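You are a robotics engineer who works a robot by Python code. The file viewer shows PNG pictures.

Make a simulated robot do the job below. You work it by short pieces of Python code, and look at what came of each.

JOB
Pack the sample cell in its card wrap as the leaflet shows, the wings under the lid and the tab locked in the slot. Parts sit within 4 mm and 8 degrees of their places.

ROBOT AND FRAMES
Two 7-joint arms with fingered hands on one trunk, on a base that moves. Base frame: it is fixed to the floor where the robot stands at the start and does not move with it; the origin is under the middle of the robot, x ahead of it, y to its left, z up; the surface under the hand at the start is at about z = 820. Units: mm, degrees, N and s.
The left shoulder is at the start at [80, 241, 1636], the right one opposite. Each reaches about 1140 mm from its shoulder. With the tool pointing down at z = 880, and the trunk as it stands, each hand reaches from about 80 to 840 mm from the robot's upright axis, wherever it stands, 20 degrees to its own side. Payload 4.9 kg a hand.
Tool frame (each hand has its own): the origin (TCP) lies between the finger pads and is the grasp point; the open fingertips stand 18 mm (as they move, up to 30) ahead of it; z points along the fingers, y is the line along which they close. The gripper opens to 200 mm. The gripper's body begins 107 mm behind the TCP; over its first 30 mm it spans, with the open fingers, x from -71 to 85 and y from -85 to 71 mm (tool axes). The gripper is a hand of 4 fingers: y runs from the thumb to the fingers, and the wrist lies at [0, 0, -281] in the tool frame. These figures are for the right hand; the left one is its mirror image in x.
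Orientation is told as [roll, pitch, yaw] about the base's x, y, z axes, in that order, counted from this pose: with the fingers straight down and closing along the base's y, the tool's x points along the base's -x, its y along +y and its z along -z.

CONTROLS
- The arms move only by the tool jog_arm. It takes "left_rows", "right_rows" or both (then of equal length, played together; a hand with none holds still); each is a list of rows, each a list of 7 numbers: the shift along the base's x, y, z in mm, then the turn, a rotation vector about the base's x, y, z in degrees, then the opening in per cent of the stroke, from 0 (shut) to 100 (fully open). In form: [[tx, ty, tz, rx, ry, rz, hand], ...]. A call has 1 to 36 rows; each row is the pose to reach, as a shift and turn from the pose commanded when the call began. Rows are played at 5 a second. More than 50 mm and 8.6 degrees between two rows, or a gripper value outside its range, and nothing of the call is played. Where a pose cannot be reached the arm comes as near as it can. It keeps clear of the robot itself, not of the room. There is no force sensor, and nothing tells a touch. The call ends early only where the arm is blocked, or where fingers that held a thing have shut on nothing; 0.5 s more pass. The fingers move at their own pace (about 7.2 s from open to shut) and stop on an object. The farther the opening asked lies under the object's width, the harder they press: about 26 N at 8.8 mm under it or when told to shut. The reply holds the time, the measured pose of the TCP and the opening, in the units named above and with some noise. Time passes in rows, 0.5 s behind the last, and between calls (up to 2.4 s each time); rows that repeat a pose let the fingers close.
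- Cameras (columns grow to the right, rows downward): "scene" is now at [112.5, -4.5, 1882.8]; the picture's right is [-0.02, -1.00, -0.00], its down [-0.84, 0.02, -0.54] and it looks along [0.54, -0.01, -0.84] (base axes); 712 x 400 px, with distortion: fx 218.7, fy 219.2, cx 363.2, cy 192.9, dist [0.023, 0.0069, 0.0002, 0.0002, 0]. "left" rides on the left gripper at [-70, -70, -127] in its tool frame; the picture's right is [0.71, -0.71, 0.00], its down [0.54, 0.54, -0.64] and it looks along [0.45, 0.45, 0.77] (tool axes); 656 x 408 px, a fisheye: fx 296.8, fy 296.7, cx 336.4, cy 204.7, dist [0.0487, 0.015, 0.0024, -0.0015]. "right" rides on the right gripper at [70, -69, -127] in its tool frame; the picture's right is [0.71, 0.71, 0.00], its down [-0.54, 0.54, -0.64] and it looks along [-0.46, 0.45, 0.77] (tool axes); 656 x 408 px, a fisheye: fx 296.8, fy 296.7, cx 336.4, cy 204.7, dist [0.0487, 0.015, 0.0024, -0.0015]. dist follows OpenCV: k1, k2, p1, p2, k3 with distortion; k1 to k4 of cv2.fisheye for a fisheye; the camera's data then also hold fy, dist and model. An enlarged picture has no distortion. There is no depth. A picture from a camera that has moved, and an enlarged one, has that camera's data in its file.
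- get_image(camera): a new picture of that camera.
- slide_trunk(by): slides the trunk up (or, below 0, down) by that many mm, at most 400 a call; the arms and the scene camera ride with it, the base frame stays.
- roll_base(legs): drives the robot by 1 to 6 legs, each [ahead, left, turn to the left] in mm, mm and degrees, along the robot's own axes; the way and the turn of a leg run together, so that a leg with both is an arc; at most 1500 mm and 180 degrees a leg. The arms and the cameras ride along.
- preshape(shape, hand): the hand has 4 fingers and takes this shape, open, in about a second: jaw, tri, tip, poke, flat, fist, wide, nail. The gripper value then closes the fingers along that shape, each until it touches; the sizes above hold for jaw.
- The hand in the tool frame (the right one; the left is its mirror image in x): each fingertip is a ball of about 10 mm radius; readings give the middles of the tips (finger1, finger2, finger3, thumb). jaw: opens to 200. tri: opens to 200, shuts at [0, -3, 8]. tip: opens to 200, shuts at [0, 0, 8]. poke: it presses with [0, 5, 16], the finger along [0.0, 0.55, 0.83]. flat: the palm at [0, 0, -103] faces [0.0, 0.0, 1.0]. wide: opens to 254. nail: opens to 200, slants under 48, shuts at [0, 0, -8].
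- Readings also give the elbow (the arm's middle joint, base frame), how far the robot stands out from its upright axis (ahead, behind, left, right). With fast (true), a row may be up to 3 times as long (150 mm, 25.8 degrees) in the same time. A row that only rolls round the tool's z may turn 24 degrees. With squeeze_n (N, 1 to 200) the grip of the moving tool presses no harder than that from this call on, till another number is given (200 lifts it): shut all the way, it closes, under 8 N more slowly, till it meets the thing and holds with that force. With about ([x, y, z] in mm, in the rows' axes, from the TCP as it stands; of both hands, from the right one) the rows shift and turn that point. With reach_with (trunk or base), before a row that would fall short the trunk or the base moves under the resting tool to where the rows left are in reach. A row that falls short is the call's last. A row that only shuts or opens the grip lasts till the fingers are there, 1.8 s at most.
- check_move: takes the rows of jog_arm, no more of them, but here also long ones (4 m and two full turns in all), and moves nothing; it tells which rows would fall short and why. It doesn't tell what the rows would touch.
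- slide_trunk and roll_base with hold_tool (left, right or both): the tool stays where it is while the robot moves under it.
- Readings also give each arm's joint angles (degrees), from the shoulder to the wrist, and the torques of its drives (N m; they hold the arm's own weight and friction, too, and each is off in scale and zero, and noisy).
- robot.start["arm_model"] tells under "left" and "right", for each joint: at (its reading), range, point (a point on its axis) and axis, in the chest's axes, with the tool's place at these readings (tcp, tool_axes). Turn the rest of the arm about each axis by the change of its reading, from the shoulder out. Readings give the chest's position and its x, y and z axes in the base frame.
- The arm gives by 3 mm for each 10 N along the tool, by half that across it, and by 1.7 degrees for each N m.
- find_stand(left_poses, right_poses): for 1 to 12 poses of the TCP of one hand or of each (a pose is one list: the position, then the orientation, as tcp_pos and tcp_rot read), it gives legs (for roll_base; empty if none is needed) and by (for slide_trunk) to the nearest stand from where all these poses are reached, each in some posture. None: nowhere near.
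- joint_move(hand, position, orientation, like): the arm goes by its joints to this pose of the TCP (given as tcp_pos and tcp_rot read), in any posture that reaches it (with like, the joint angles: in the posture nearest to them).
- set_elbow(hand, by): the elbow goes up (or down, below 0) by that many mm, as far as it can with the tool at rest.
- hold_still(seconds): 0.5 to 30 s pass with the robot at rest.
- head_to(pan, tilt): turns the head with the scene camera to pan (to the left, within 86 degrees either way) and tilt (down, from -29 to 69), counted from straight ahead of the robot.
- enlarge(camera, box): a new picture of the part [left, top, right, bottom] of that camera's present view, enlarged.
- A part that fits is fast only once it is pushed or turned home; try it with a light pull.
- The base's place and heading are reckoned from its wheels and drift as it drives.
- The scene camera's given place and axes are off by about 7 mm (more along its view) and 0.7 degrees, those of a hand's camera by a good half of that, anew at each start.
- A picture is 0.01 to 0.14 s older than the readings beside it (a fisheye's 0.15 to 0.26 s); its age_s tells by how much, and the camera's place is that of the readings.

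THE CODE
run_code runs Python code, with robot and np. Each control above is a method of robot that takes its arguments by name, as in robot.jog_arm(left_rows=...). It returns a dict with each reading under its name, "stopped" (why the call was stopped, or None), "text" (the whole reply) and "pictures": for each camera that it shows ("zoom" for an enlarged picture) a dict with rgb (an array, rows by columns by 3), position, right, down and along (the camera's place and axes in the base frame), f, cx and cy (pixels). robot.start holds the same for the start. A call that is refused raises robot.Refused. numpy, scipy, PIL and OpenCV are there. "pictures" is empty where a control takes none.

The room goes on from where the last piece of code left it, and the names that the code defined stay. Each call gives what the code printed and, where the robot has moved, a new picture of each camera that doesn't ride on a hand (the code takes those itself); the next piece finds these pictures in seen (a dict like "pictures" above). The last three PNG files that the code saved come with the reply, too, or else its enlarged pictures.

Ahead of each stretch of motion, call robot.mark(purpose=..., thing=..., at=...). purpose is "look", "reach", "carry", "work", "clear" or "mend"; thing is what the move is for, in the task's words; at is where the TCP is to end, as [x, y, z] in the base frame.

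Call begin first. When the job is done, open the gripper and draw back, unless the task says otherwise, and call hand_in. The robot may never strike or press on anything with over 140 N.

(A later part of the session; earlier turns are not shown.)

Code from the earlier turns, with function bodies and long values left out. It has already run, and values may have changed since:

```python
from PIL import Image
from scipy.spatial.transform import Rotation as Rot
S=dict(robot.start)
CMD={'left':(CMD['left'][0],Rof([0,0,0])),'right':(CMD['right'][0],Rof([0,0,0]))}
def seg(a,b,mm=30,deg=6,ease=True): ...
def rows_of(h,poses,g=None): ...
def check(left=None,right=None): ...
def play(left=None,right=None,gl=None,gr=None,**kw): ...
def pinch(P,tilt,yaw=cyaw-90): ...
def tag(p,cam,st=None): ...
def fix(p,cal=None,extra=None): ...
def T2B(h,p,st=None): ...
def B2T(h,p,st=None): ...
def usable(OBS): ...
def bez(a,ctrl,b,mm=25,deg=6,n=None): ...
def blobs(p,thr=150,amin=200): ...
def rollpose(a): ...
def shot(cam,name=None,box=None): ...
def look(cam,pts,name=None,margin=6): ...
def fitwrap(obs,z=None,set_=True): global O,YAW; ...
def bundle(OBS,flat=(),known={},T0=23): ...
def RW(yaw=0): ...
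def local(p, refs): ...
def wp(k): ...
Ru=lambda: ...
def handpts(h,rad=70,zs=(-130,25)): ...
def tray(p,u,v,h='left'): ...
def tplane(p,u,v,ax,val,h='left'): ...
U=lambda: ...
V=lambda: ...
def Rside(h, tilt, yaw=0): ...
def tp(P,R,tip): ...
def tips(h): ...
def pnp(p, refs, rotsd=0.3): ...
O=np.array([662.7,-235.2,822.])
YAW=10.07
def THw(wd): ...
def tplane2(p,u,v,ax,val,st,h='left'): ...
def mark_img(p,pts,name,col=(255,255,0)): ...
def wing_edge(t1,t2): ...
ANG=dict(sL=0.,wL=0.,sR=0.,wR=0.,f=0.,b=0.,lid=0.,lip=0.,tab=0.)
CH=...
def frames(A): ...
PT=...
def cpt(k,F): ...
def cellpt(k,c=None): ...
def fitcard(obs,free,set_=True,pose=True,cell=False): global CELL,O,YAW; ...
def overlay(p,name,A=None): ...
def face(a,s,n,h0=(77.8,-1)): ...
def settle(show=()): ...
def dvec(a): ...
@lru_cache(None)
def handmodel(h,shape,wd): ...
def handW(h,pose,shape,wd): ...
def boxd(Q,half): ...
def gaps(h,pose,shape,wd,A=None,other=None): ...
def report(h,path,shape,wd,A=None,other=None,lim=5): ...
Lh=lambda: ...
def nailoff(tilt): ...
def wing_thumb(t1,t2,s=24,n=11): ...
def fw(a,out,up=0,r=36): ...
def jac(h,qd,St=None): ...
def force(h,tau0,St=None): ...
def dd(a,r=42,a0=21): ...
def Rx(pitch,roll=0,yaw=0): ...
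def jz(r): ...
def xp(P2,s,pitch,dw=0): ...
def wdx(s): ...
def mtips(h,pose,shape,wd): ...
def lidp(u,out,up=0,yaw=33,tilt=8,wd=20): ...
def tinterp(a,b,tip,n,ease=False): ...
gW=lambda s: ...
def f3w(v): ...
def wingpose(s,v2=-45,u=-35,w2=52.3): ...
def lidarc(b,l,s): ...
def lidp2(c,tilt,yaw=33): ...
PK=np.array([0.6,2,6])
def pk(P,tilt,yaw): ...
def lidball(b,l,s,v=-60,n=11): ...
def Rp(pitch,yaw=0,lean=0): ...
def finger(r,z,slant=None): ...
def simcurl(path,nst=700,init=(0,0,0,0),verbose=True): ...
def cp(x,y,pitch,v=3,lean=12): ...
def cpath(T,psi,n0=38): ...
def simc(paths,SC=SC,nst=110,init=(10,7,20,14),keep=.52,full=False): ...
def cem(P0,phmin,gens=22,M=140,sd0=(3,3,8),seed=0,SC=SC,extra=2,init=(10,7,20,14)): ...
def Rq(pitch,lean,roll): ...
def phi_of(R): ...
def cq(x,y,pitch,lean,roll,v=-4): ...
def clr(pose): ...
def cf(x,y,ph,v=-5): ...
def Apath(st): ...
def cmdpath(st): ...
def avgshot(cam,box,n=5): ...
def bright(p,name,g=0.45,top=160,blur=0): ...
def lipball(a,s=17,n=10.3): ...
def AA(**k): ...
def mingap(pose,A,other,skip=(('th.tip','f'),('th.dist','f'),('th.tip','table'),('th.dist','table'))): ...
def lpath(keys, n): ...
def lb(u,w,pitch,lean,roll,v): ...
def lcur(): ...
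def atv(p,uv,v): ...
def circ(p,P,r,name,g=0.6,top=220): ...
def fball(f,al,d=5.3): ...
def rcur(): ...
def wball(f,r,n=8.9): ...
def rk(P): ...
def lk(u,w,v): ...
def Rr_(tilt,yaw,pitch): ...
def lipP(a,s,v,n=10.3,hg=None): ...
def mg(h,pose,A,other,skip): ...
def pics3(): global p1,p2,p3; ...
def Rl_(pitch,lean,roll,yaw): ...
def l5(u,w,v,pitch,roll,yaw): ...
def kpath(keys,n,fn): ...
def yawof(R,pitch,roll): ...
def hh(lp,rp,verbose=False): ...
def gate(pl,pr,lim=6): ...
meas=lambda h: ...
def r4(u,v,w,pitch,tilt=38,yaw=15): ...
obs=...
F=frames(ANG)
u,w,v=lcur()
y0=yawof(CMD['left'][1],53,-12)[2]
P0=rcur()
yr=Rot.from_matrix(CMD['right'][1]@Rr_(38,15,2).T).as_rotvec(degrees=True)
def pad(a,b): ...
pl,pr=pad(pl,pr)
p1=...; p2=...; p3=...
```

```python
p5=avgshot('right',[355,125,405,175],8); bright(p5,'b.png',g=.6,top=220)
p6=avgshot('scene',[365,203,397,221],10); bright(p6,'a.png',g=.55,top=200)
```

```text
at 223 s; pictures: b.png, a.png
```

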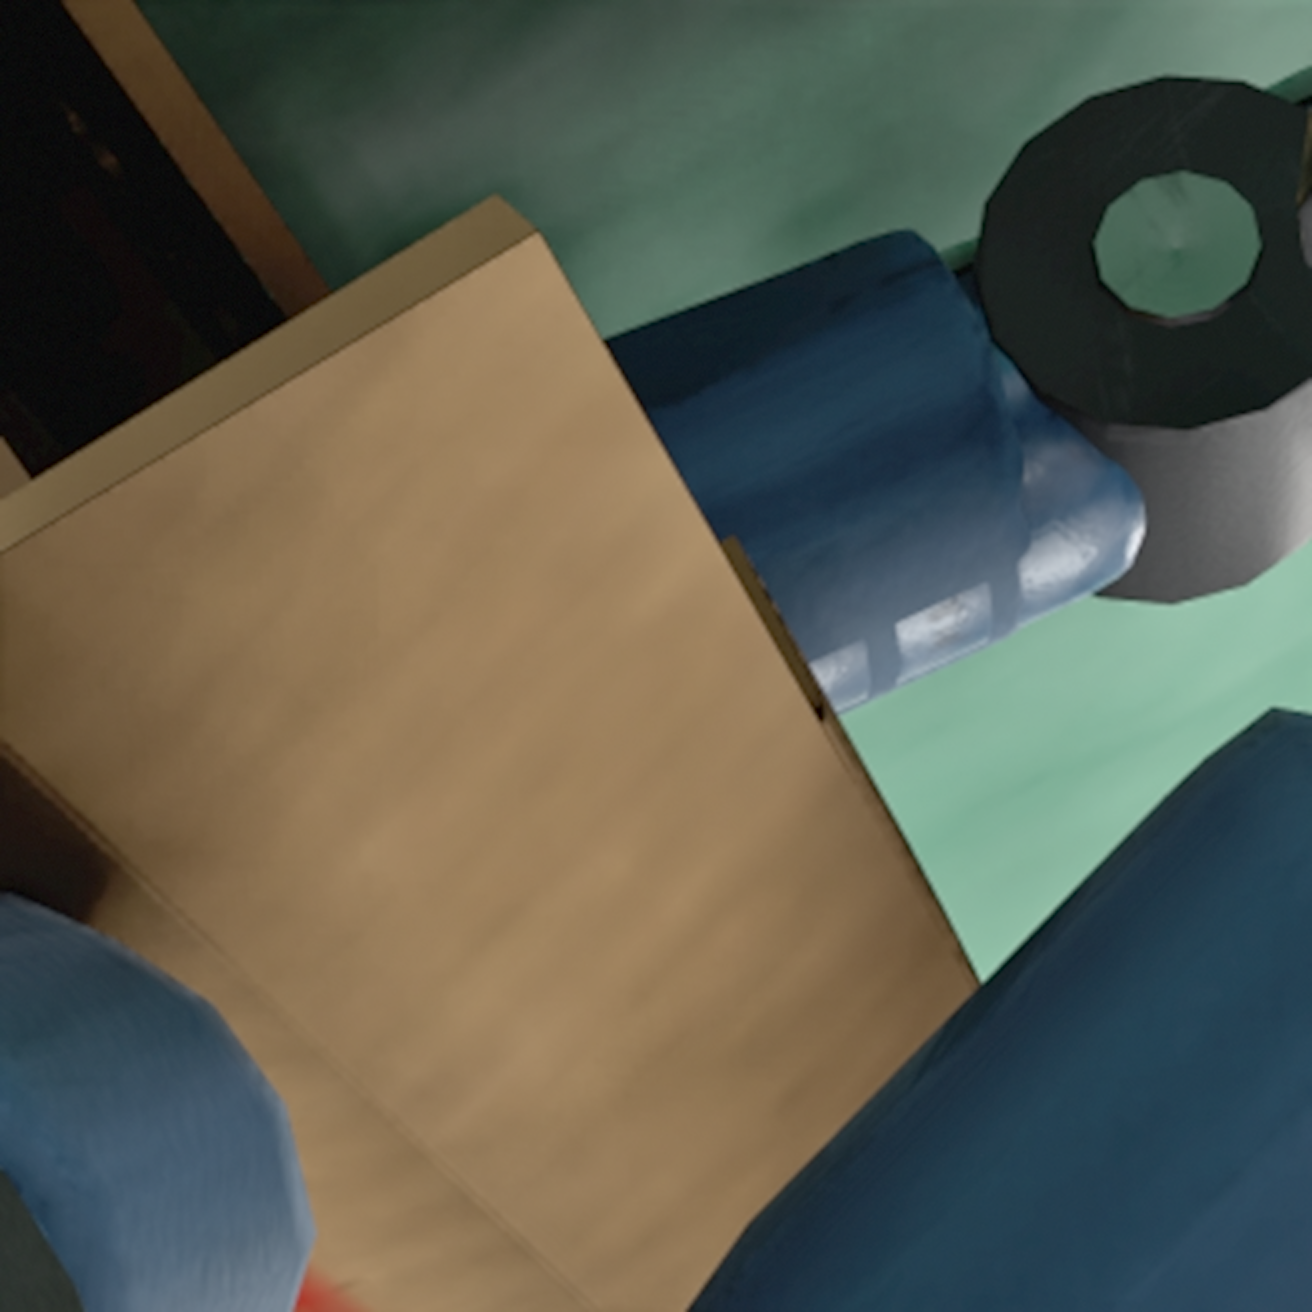

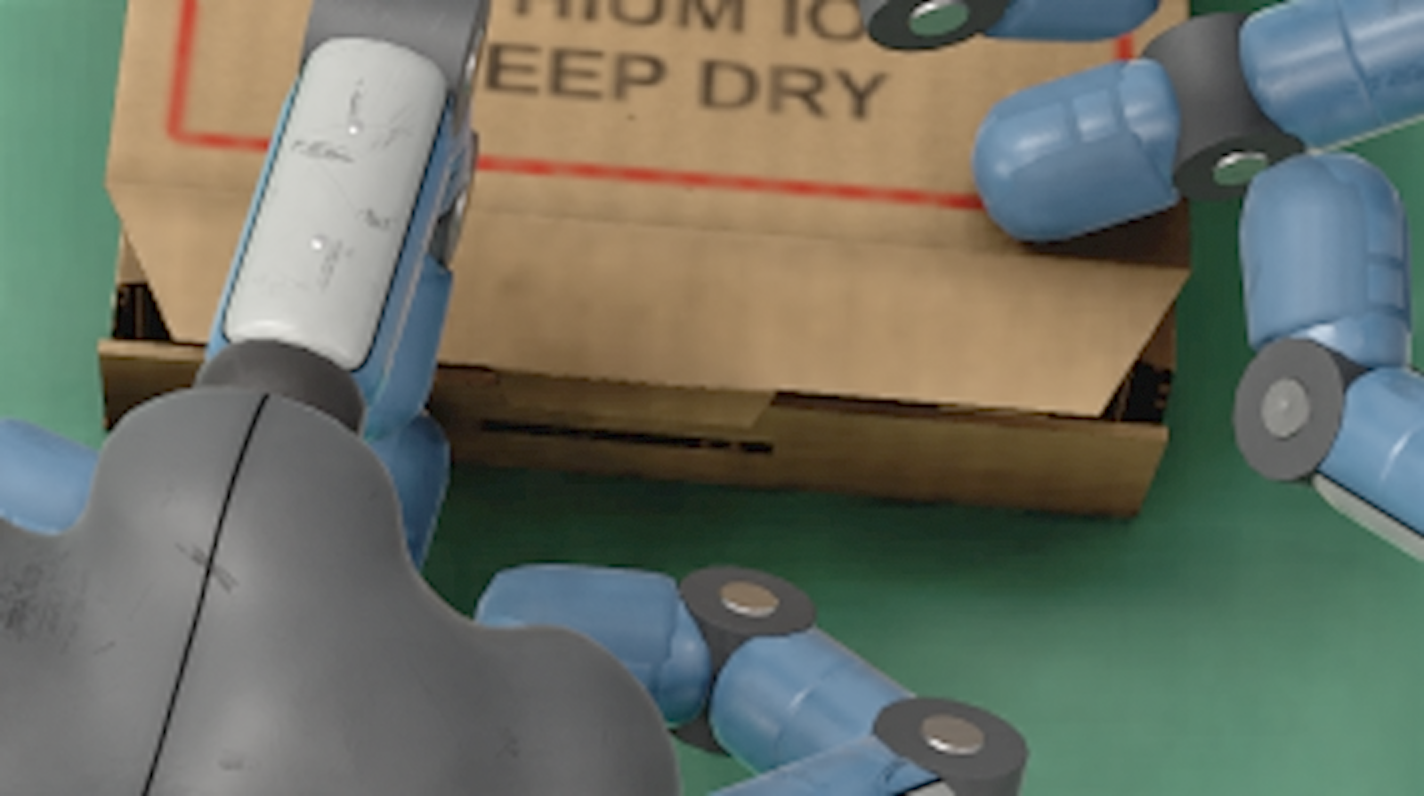

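```python
import inspect
print(PT); print(CH)
def o2(k,p,uv): return (k,p,(np.array(uv,float)-.5)/2)
obs=[o2('lipR.',p5,(519,213)),o2('tabR-',p5,(736,536)),o2('tabR0-',p5,(823,718)),
 o2('lidL-',p6,(107,187)),o2('lidR-',p6,(1189,271)),o2('lipR-',p6,(1100,416)),o2('lipL-',p6,(172,342)),o2('fL.',p6,(99,346)),o2('fR.',p6,(1167,431)),o2('tabR0-',p6,(775,391)),o2('tabR-',p6,(753,427)),o2('tabL0-',p6,(490,367)),
 o2('lidR.',p2,(490,790)),o2('lipR.',p2,(758,629)),o2('fR.',p2,(489,405)),o2('bFR.',p2,(186,96)),
 o2('slot2-',p3,(394,271)),o2('slot1-',p3,(358,315)),o2('slot3-',p3,(737,545)),o2('slot4-',p3,(710,587)),o2('lidL-',p3,(845,1164)),o2('fL-',p3,(1014,1005))]
ANG.update(f=75,lid=82,b=88)
fitcard(obs,['f','b','lid','lip','tab'],set_=False)
bright(p5,'a.png',g=.5,top=220); bright(p6,'b.png',g=.7,top=230); bright(p2,'c.png',g=.5,top=220)
```

```text
{'fR': ('f', 42.6, -77.1), 'fL': ('f', 42.6, 77.1), 'bFR': ('base', 0, -77.8), 'bFL': ('base', 0, 77.8), 'bBR': ('base', 106.4, -77.8), 'bBL': ('base', 106.4, 77.8), 'wRf': ('wR', 44.5, -44.8), 'wRb': ('wR', 44.5, 44.9), 'wLf': ('wL', 44.5, -44.8), 'wLb': ('wL', 44.5, 44.9), 'sRf': ('sR', 41.2, -53), 'sRb': ('sR', 41.2, 52.8), 'sLf': ('sL', 41.2, -53), 'sLb': ('sL', 41.2, 52.8), 'backL': ('b', 45.2, 77.4), 'backR': ('b', 45.2, -77.4), 'lidL': ('lid', 111.3, 77.5), 'lidR': ('lid', 111.3, -77.5), 'lipL': ('lip', 22.8, 65.6), 'lipR': ('lip', 22.8, -65.6), 'tabL0': ('lip', 22.8, 19.9), 'tabR0': ('lip', 22.8, -19.9), 'tabL': ('tab', 9.2, 17.2), 'tabR': ('tab', 9.2, -17.2), 'slot1': ('f', 25, -21.7), 'slot2': ('f', 19, -21.7), 'slot3': ('f', 19, 21.7), 'slot4': ('f', 25, 21.7)}
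{'L': ((0, 1), 77.8, [('sL', 41.2), ('wL', 44.5)]), 'R': ((0, -1), 77.8, [('sR', 41.2), ('wR', 44.5)]), 'F': ((-1, 0), 53.2, [('f', 42.6)]), 'B': ((1, 0), 53.2, [('b', 45.2), ('lid', 111.3), ('lip', 22.8), ('tab', 9.2)])}
pose d [53.5 27.7 -1.6] cell [ 3.6  0.2 -0.3] {'f': (68.4, 0.5), 'b': (86.7, 0.4), 'lid': (94.1, 0.4), 'lip': (-26.6, 0.7), 'tab': (121.7, 1.7)} cam shifts {('right', 223.1): array([-42.7, -33.4, -11.1]), ('scene', 223.1): array([ -4.8,  18.2, -24.3]), ('left', 223.1): array([ 75. , -89.2, -22.9])} worst fR. 98.7
at 223 s; pictures: a.png, b.png, c.png
```

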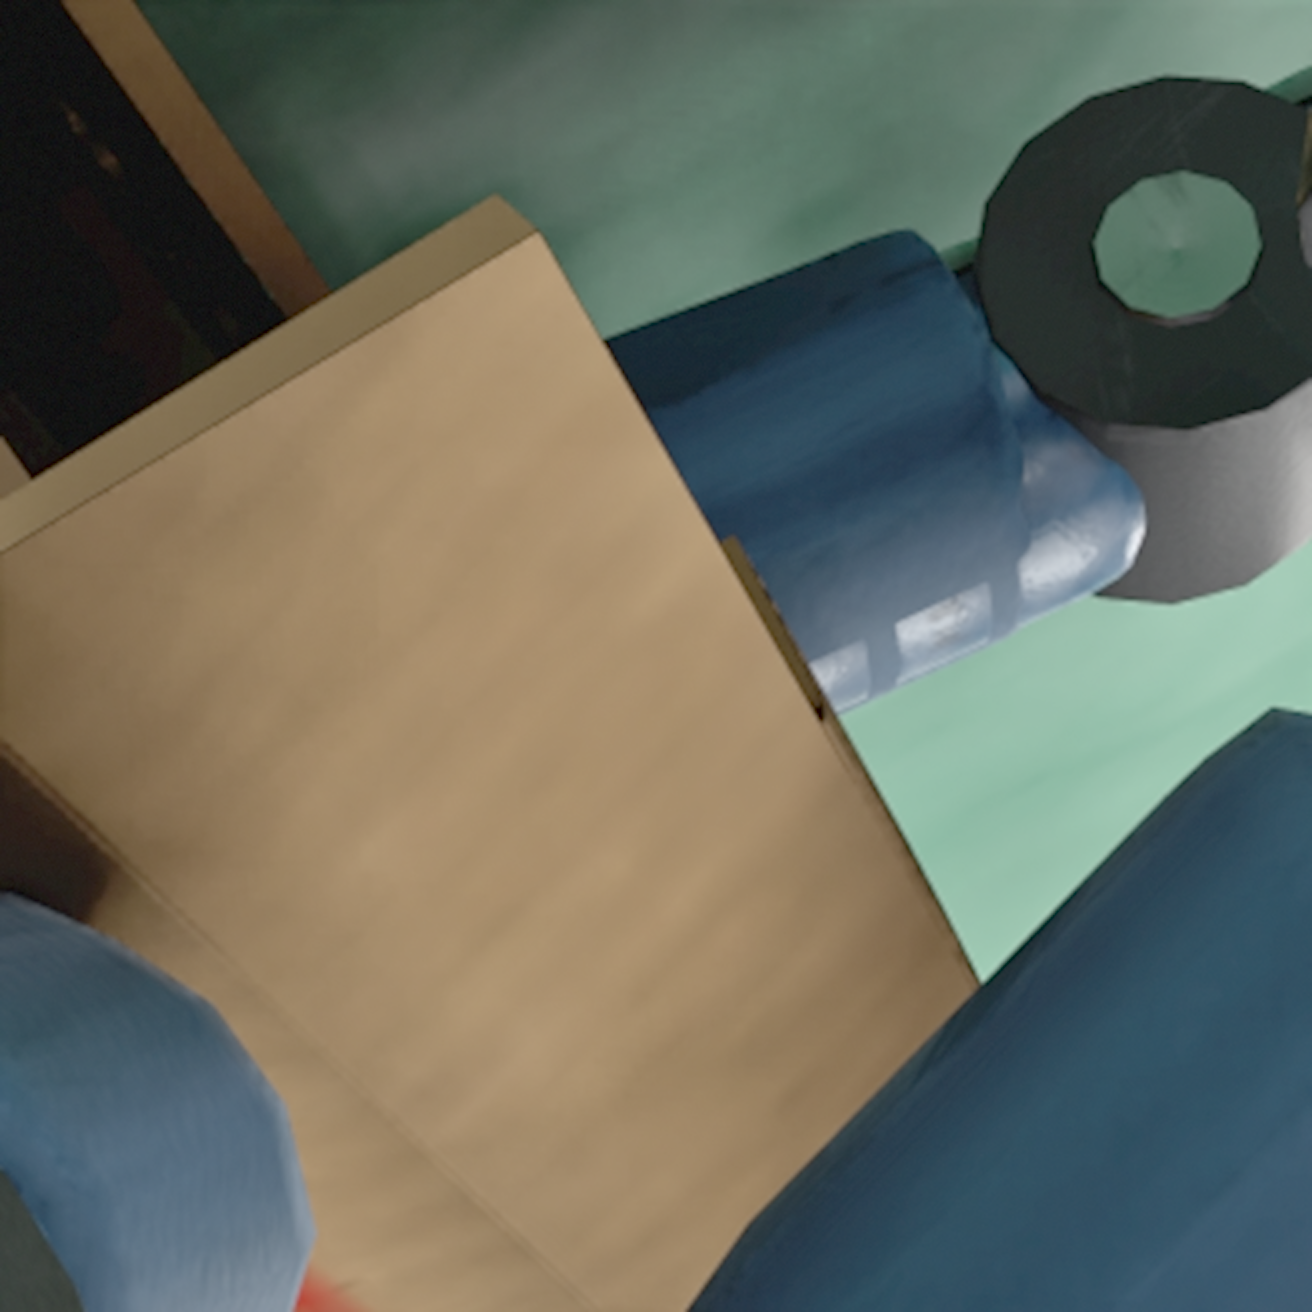

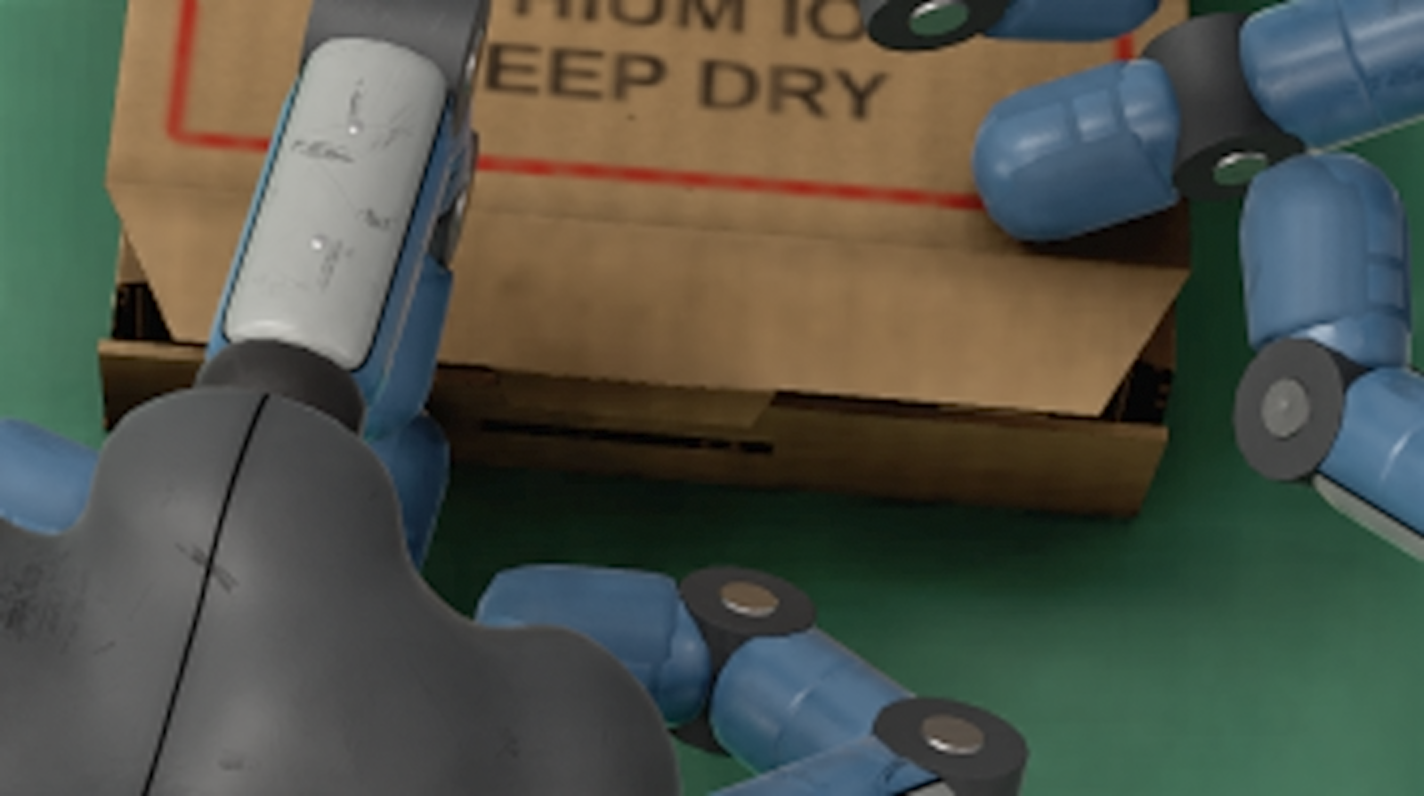

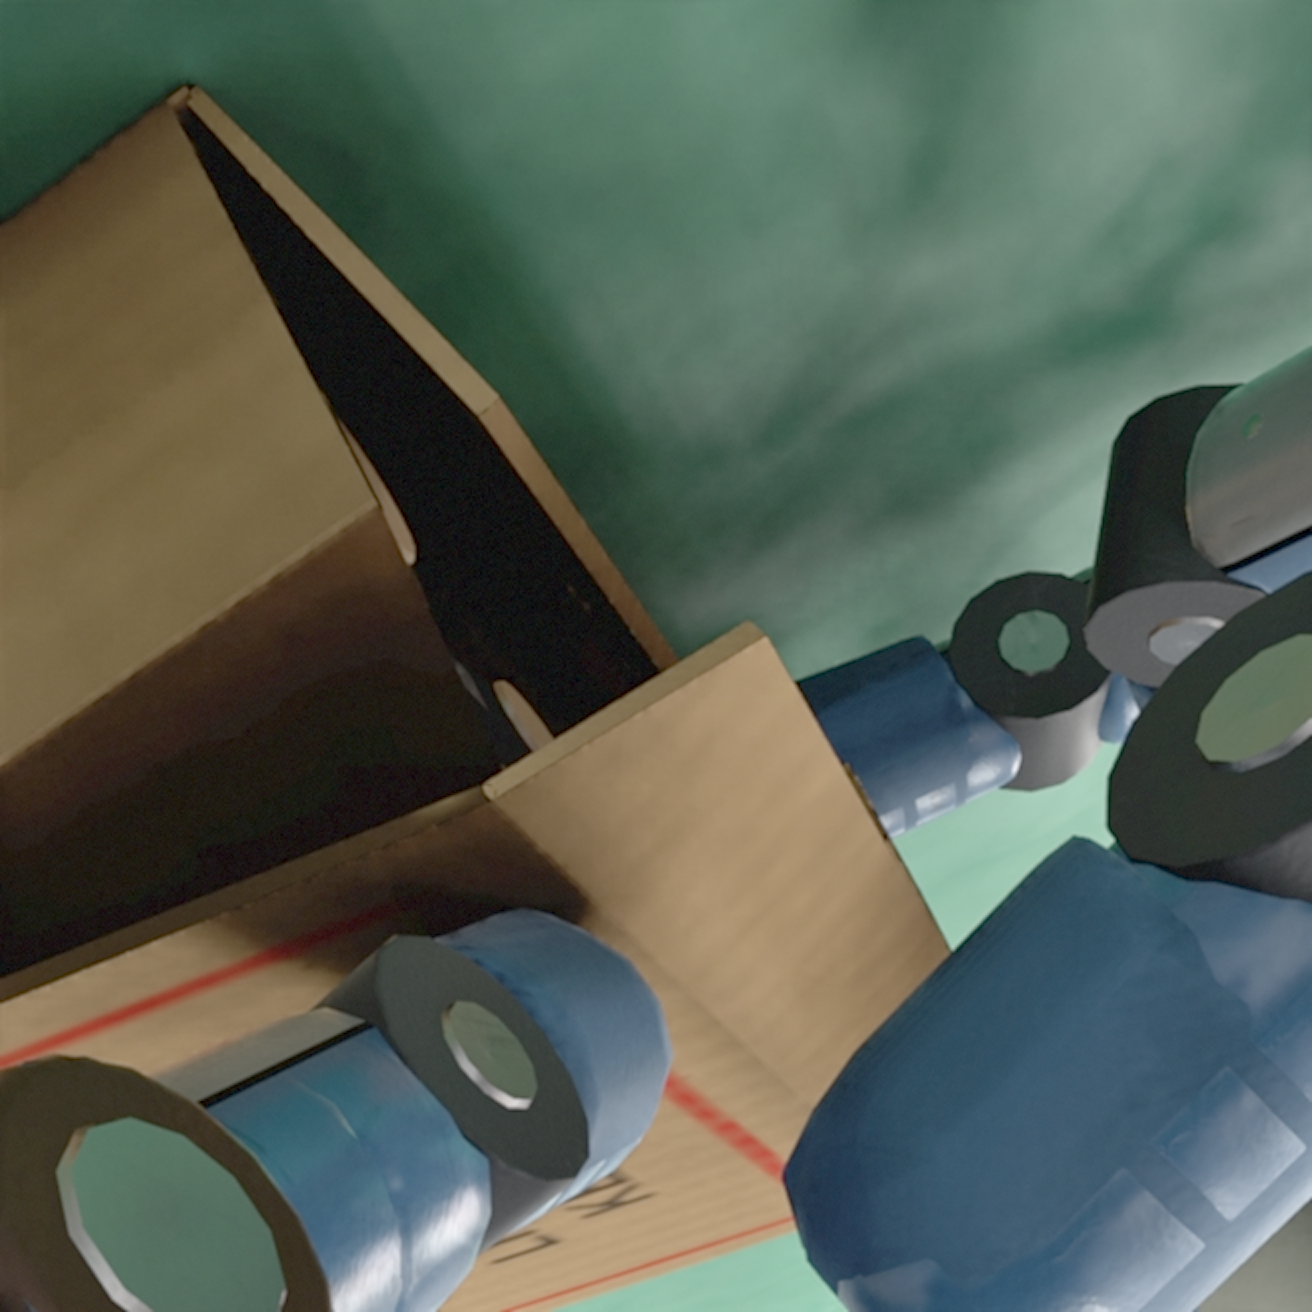

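```python
obs=[(k,p,uv*2+.5) for k,p,uv in obs]
fitcard(obs,['f','b','lid','lip','tab'],set_=False)
import os,glob
print(sorted(glob.glob('*.png')))
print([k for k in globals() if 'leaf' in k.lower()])
```

```text
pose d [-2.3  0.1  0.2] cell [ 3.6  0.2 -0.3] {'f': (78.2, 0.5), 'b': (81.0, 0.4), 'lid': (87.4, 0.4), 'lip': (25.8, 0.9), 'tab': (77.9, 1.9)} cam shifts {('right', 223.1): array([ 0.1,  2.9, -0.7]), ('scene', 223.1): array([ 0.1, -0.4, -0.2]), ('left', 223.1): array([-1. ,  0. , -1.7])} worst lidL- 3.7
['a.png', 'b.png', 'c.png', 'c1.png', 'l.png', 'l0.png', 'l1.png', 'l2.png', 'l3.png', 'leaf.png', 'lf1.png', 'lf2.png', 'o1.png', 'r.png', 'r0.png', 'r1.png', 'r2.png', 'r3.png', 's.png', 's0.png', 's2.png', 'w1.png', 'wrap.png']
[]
at 223 s; pictures: none, as the robot has not moved
```

```python
for a,b in (('leaf.png','a.png'),('lf1.png','b.png'),('lf2.png','c.png')):
    Image.open(a).save(b)
print(os.getcwd())
```

```text
/workdir/runs/start0
at 223 s; pictures: a.png, b.png, c.png
```

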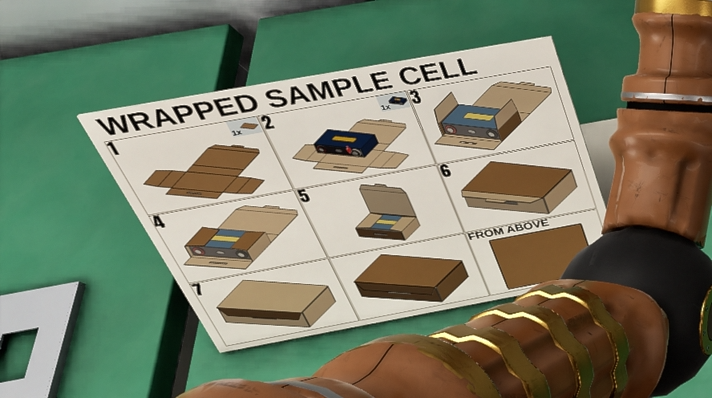

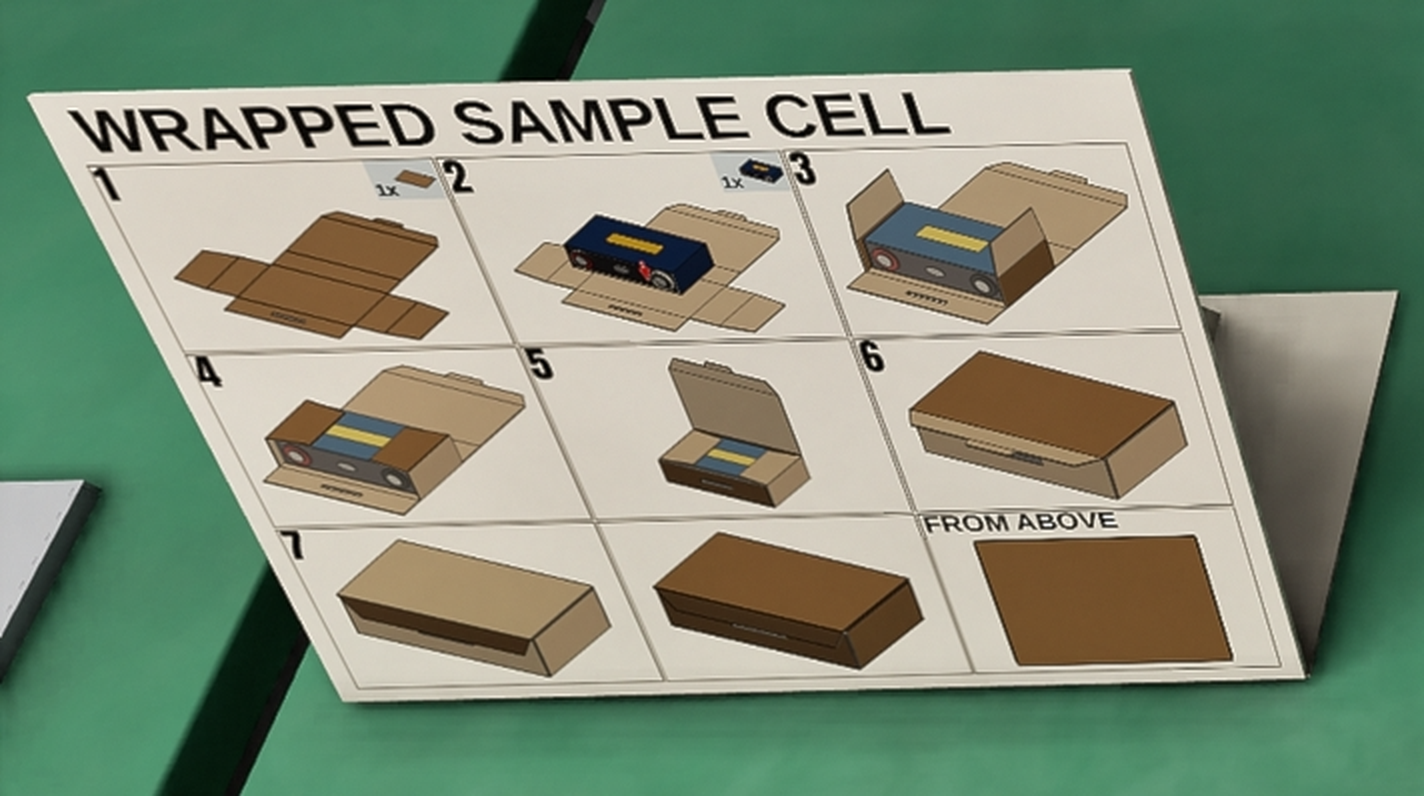

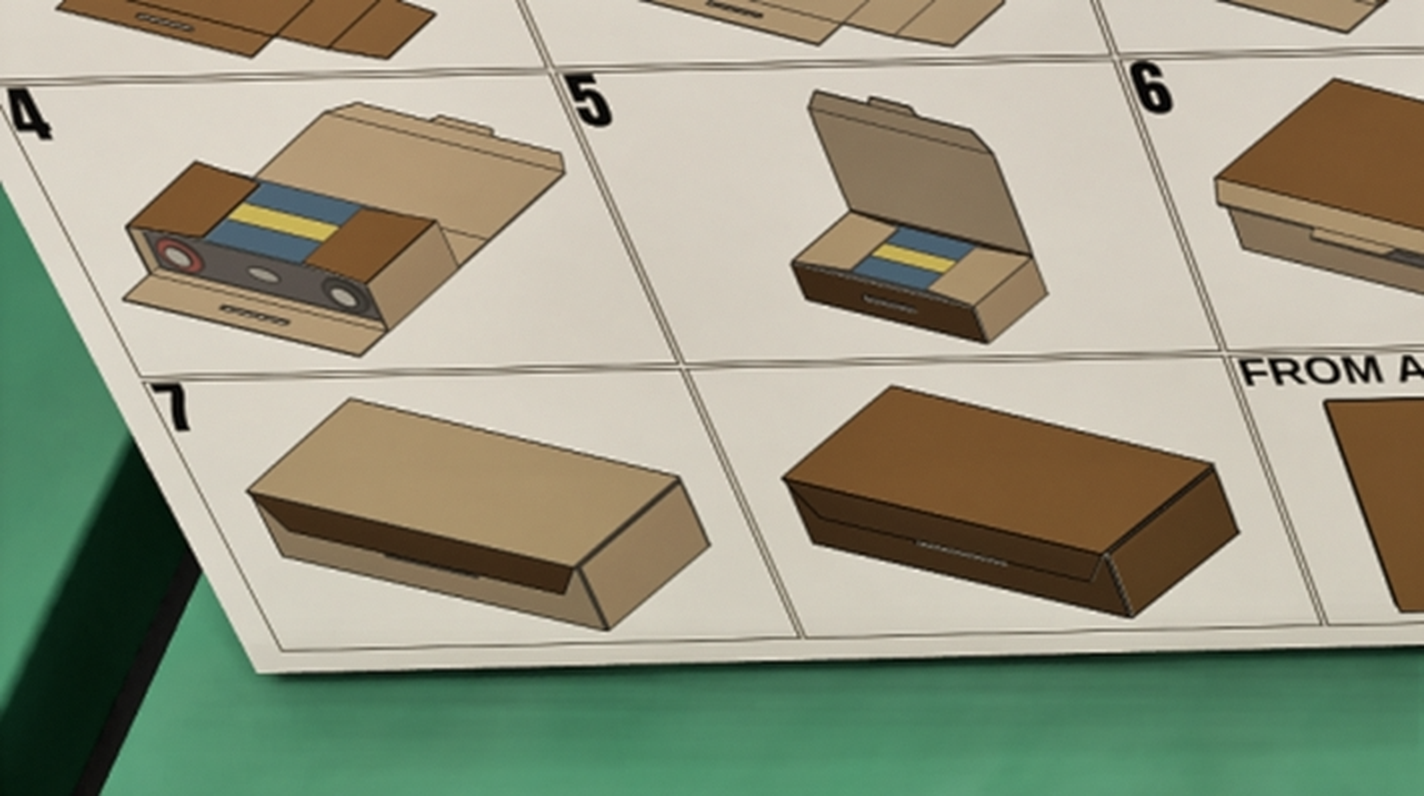

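```python
obs2=[o for o in obs if not (o[0]=='lidL-' and o[1] is p3)]
fitcard(obs2,['f','b','lid','lip','tab'],set_=False)
fitcard(obs2,['f','b','lid','lip','tab'],set_=False,pose=False)
for h in ('left','right'):
    P,R_,N=handW(h,CMD[h],'poke',20)
    for p,r,n in zip(P,R_,N):
        if n.startswith('th') or n.startswith('t'): print(h,n,p,r)
    print(set(N))
print(tips('left'),tips('right'),lcur(),rcur())
```

```text
pose d [-2.3  0.1  0.2] cell [ 3.6  0.2 -0.3] {'f': (78.2, 0.5), 'b': (81.1, 0.4), 'lid': (87.4, 0.6), 'lip': (25.9, 1.1), 'tab': (77.9, 1.9)} cam shifts {('right', 223.1): array([ 0.1,  2.9, -0.8]), ('scene', 223.1): array([ 0.1, -0.4, -0.2]), ('left', 223.1): array([-1.1,  0. , -1.7])} worst lidL- 3.7
pose d [-0. -0.  0.] cell [ 3.6  0.2 -0.3] {'f': (77.3, 0.4), 'b': (81.8, 0.4), 'lid': (86.8, 0.6), 'lip': (25.8, 1.1), 'tab': (77.6, 1.9)} cam shifts {('right', 223.1): array([-1.5,  2.6, -0.4]), ('scene', 223.1): array([-1. , -0.5, -0.8]), ('left', 223.1): array([-2.6, -0. , -1.7])} worst lidL- 4.1
left th.prox [-203.2   59.7   57.7] 14.5
left th.prox [-194.7   58.2   55.1] 14.5
left th.prox [-186.2   56.7   52.5] 14.5
left th.prox [-177.8   55.1   49.9] 14.5
left th.prox [-169.3   53.6   47.2] 14.5
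left th.prox [-160.8   52.    44.6] 14.5
left th.prox [-152.3   50.5   42. ] 14.5
left th.prox [-143.8   49.    39.4] 14.5
left th.mid [-135.3   47.4   36.7] 11.5
left th.mid [-129.6   46.4   35.8] 11.5
left th.mid [-124.    45.4   34.9] 11.5
left th.mid [-118.3   44.3   34. ] 11.5
left th.mid [-112.6   43.3   33. ] 11.5
left th.mid [-106.9   42.3   32.1] 11.5
left th.mid [-101.2   41.2   31.2] 11.5
left th.dist [-95.6  40.2  30.2] 10.5
left th.dist [-89.2  39.1  29.9] 10.5
left th.dist [-82.8  37.9  29.6] 10.5
left th.dist [-76.5  36.8  29.3] 10.5
left th.tip [-70.1  35.6  29. ] 10.0
{np.str_('f1.tip'), np.str_('f1.prox'), np.str_('f1.dist'), np.str_('th.tip'), np.str_('th.prox'), np.str_('f3.mid'), np.str_('body'), np.str_('f2.mid'), np.str_('f2.dist'), np.str_('f2.tip'), np.str_('f3.tip'), np.str_('f1.mid'), np.str_('cam'), np.str_('wrist'), np.str_('f3.dist'), np.str_('th.dist'), np.str_('f3.prox'), np.str_('f2.prox'), np.str_('th.mid')}
right th.prox [ -11.  -172.2  141.3] 14.5
right th.prox [ -12.8 -164.8  136.4] 14.5
right th.prox [ -14.6 -157.5  131.5] 14.5
right th.prox [ -16.4 -150.1  126.5] 14.5
right th.prox [ -18.2 -142.8  121.6] 14.5
right th.prox [ -20.  -135.5  116.7] 14.5
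right th.prox [ -21.8 -128.1  111.8] 14.5
right th.prox [ -23.5 -120.8  106.9] 14.5
right th.mid [ -25.3 -113.5  101.9] 11.5
right th.mid [ -26.6 -108.3   99.5] 11.5
right th.mid [ -27.9 -103.2   97. ] 11.5
right th.mid [-29.2 -98.1  94.5] 11.5
right th.mid [-30.5 -93.   92. ] 11.5
right th.mid [-31.8 -87.8  89.5] 11.5
right th.mid [-33.1 -82.7  87. ] 11.5
right th.dist [-34.4 -77.6  84.5] 10.5
right th.dist [-35.9 -71.6  82.3] 10.5
right th.dist [-37.4 -65.7  80.2] 10.5
right th.dist [-38.9 -59.8  78.1] 10.5
right th.tip [-40.4 -53.8  76. ] 10.0
{np.str_('f1.tip'), np.str_('f1.prox'), np.str_('f1.dist'), np.str_('th.tip'), np.str_('th.prox'), np.str_('f3.mid'), np.str_('body'), np.str_('f2.mid'), np.str_('f2.dist'), np.str_('f2.tip'), np.str_('f3.tip'), np.str_('f1.mid'), np.str_('cam'), np.str_('wrist'), np.str_('f3.dist'), np.str_('th.dist'), np.str_('f3.prox'), np.str_('f2.prox'), np.str_('th.mid')}
[array([-112.4,   10.8,   54.1]), array([-86.6,  40.7,  81.2]), array([-101.1,   78.1,   54.6]), array([-70.8,  37.8,  25.8])] [array([-67.9, -90.1, 109.1]), array([-43.1, -56.4, 132.1]), array([ -1.5, -73.3, 111.7]), array([-41. , -53.4,  73.3])] (np.float64(-67.99999999999997), np.float64(25.000000000000053), np.float64(34.99999999999999)) [-41. -54.  76.]
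at 223 s; pictures: none, as the robot has not moved
```

```python
fitcard(obs2,['f','b','lid','lip','tab'],set_=True,pose=False)
RL=CMD['left'][1]; RR=CMD['right'][1]
pl=kpath([(0,-68,25,35),(1,-68.3,25.5,25),(3,-68.5,26.5,6),(4,-68.5,26.5,2)],8,lk)
pr=kpath([(0,-41,-54,76),(2,-42,-54,74),(4,-44.5,-54,68)],8,lambda u,v,w:rk([u,v,w]))
ok=check(pl,pr) and gate(pl,pr,8)
report('left',pl,'poke',20); report('right',pr,'poke',20)
# preview of later poses
for a,b in [(lk(-61,32,2),rk([-46,-54,54])),(lk(-61,40,2),rk([-66,-54,44])),(lk(-61,40,2),r4(-66,-54,44,12)),(lk(-61,40,8),r4(-66,-58,44,2))]:
    hh(a,b,True)
print(ok)
```

```text
pose d [-0. -0.  0.] cell [ 3.6  0.2 -0.3] {'f': (77.3, 0.4), 'b': (81.8, 0.4), 'lid': (86.8, 0.6), 'lip': (25.8, 1.1), 'tab': (77.6, 1.9)} cam shifts {('right', 223.1): array([-1.5,  2.6, -0.4]), ('scene', 223.1): array([-1. , -0.5, -0.8]), ('left', 223.1): array([-2.6, -0. , -1.7])} worst lidL- 4.1
every row is in reach
left fingertips at the last pose, as now bent (base frame): [[573.0, -271.0, 878.0], [598.0, -240.0, 904.0], [582.0, -203.0, 877.0], [615.0, -242.0, 850.0]]
right fingertips at the last pose, as now bent (base frame): [[618.0, -337.0, 924.0], [642.0, -301.0, 947.0], [683.0, -316.0, 927.0], [643.0, -299.0, 889.0]]
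hand gap 47.2 [42.4 37.6 32.5 27.3 22.5 18.8 16.1 14.1]
left th.tip-f -1.0@0; th.dist-f 4.7@0
right th.tip-lid -7.7@7; th.dist-lid -5.8@7; th.tip-lip -4.1@7; th.dist-lip -2.4@7; th.mid-lid 3.9@7
7.4 f2.mid [-61.8   3.1 143.2] f2.mid [-56.3 -25.8 150.9]
-1.3 f1.mid [-130.3  -77.5   80.3] f1.mid [-121.1  -95.5   72.3]
3.0 f1.mid [-130.3  -77.5   80.3] f1.mid [-125.2  -95.5   62.3]
7.5 f1.mid [-130.3  -71.5   80.3] f1.mid [-121.1  -99.5   72.3]
True
at 223 s; pictures: scene
```

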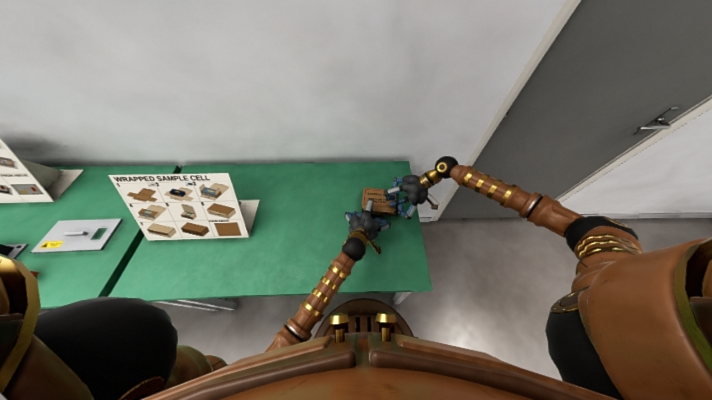

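```python
pl=kpath([(0,-68,25,35),(1,-68.3,25.5,26),(3,-68.5,26.5,9),(4,-68.5,26.5,5)],8,lk)
pr=kpath([(0,-41,-54,76),(2,-42,-59,74.5),(4,-44.5,-64,68.5)],8,lambda u,v,w:rk([u,v,w]))
for a,b in [(lk(-61,32,6),rk([-46,-63,54])),(lk(-61,42,6),rk([-66,-63,44]))]:
    hh(a,b,True)
if check(pl,pr) and gate(pl,pr,8):
    robot.mark(purpose='mend',thing='tab',at=[float(x) for x in pl[-1][0]])
    play(left=pl,right=pr)
    print(tips('left')[3],tips('right')[3]); pics3()
```

```text
19.9 f2.mid [-61.8   7.1 143.2] f2.mid [-56.3 -34.8 150.9]
10.8 f1.mid [-130.3  -73.5   82.3] f1.mid [-121.1 -104.5   72.3]
every row is in reach
left fingertips at the last pose, as now bent (base frame): [[573.0, -268.0, 878.0], [598.0, -237.0, 904.0], [581.0, -200.0, 877.0], [615.0, -239.0, 850.0]]
right fingertips at the last pose, as now bent (base frame): [[619.0, -347.0, 925.0], [642.0, -311.0, 948.0], [684.0, -326.0, 928.0], [644.0, -309.0, 889.0]]
hand gap 47.2 [44.  40.9 37.5 34.  30.8 28.5 26.9 25.8]
t 225.3 stopped: None
left pos [609.2, -239.0, 855.0] rot [53.3, -0.3, -97.1] w 0.1 err [1.  0.2 0.6]
  tips [[-33.8, -0.1, -37.6], [0.0, 33.8, -37.8], [34.4, 0.1, -38.8], [-0.2, -0.4, 8.3]]
  q [-24.1, -12.9, -14.7, 104.5, -28.4, -43.4, 32.4] tau [2.59, 6.69, 2.99, 15.46, -0.48, 2.58, -0.48] elbow [19.7, -6.2, 1049.8]
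right pos [644.2, -314.7, 896.2] rot [37.8, -1.7, 18.1] w 0.1 err [-1.8 -1.7  2.1]
  tips [[34.1, 0.4, -37.9], [0.7, 34.5, -39.4], [-34.5, -0.1, -39.0], [-0.1, 0.0, 7.1]]
  q [63.6, 57.3, -109.5, 94.3, 91.2, -58.0, -72.9] tau [0.4, 19.88, 11.71, 4.9, 0.87, 0.57, 0.18] elbow [415.2, -761.7, 1240.7]
[-69.2   5.6  27.7] [-45.4 -66.3  68.6]
at 225 s; pictures: scene, a.png, b.png, c.png
```

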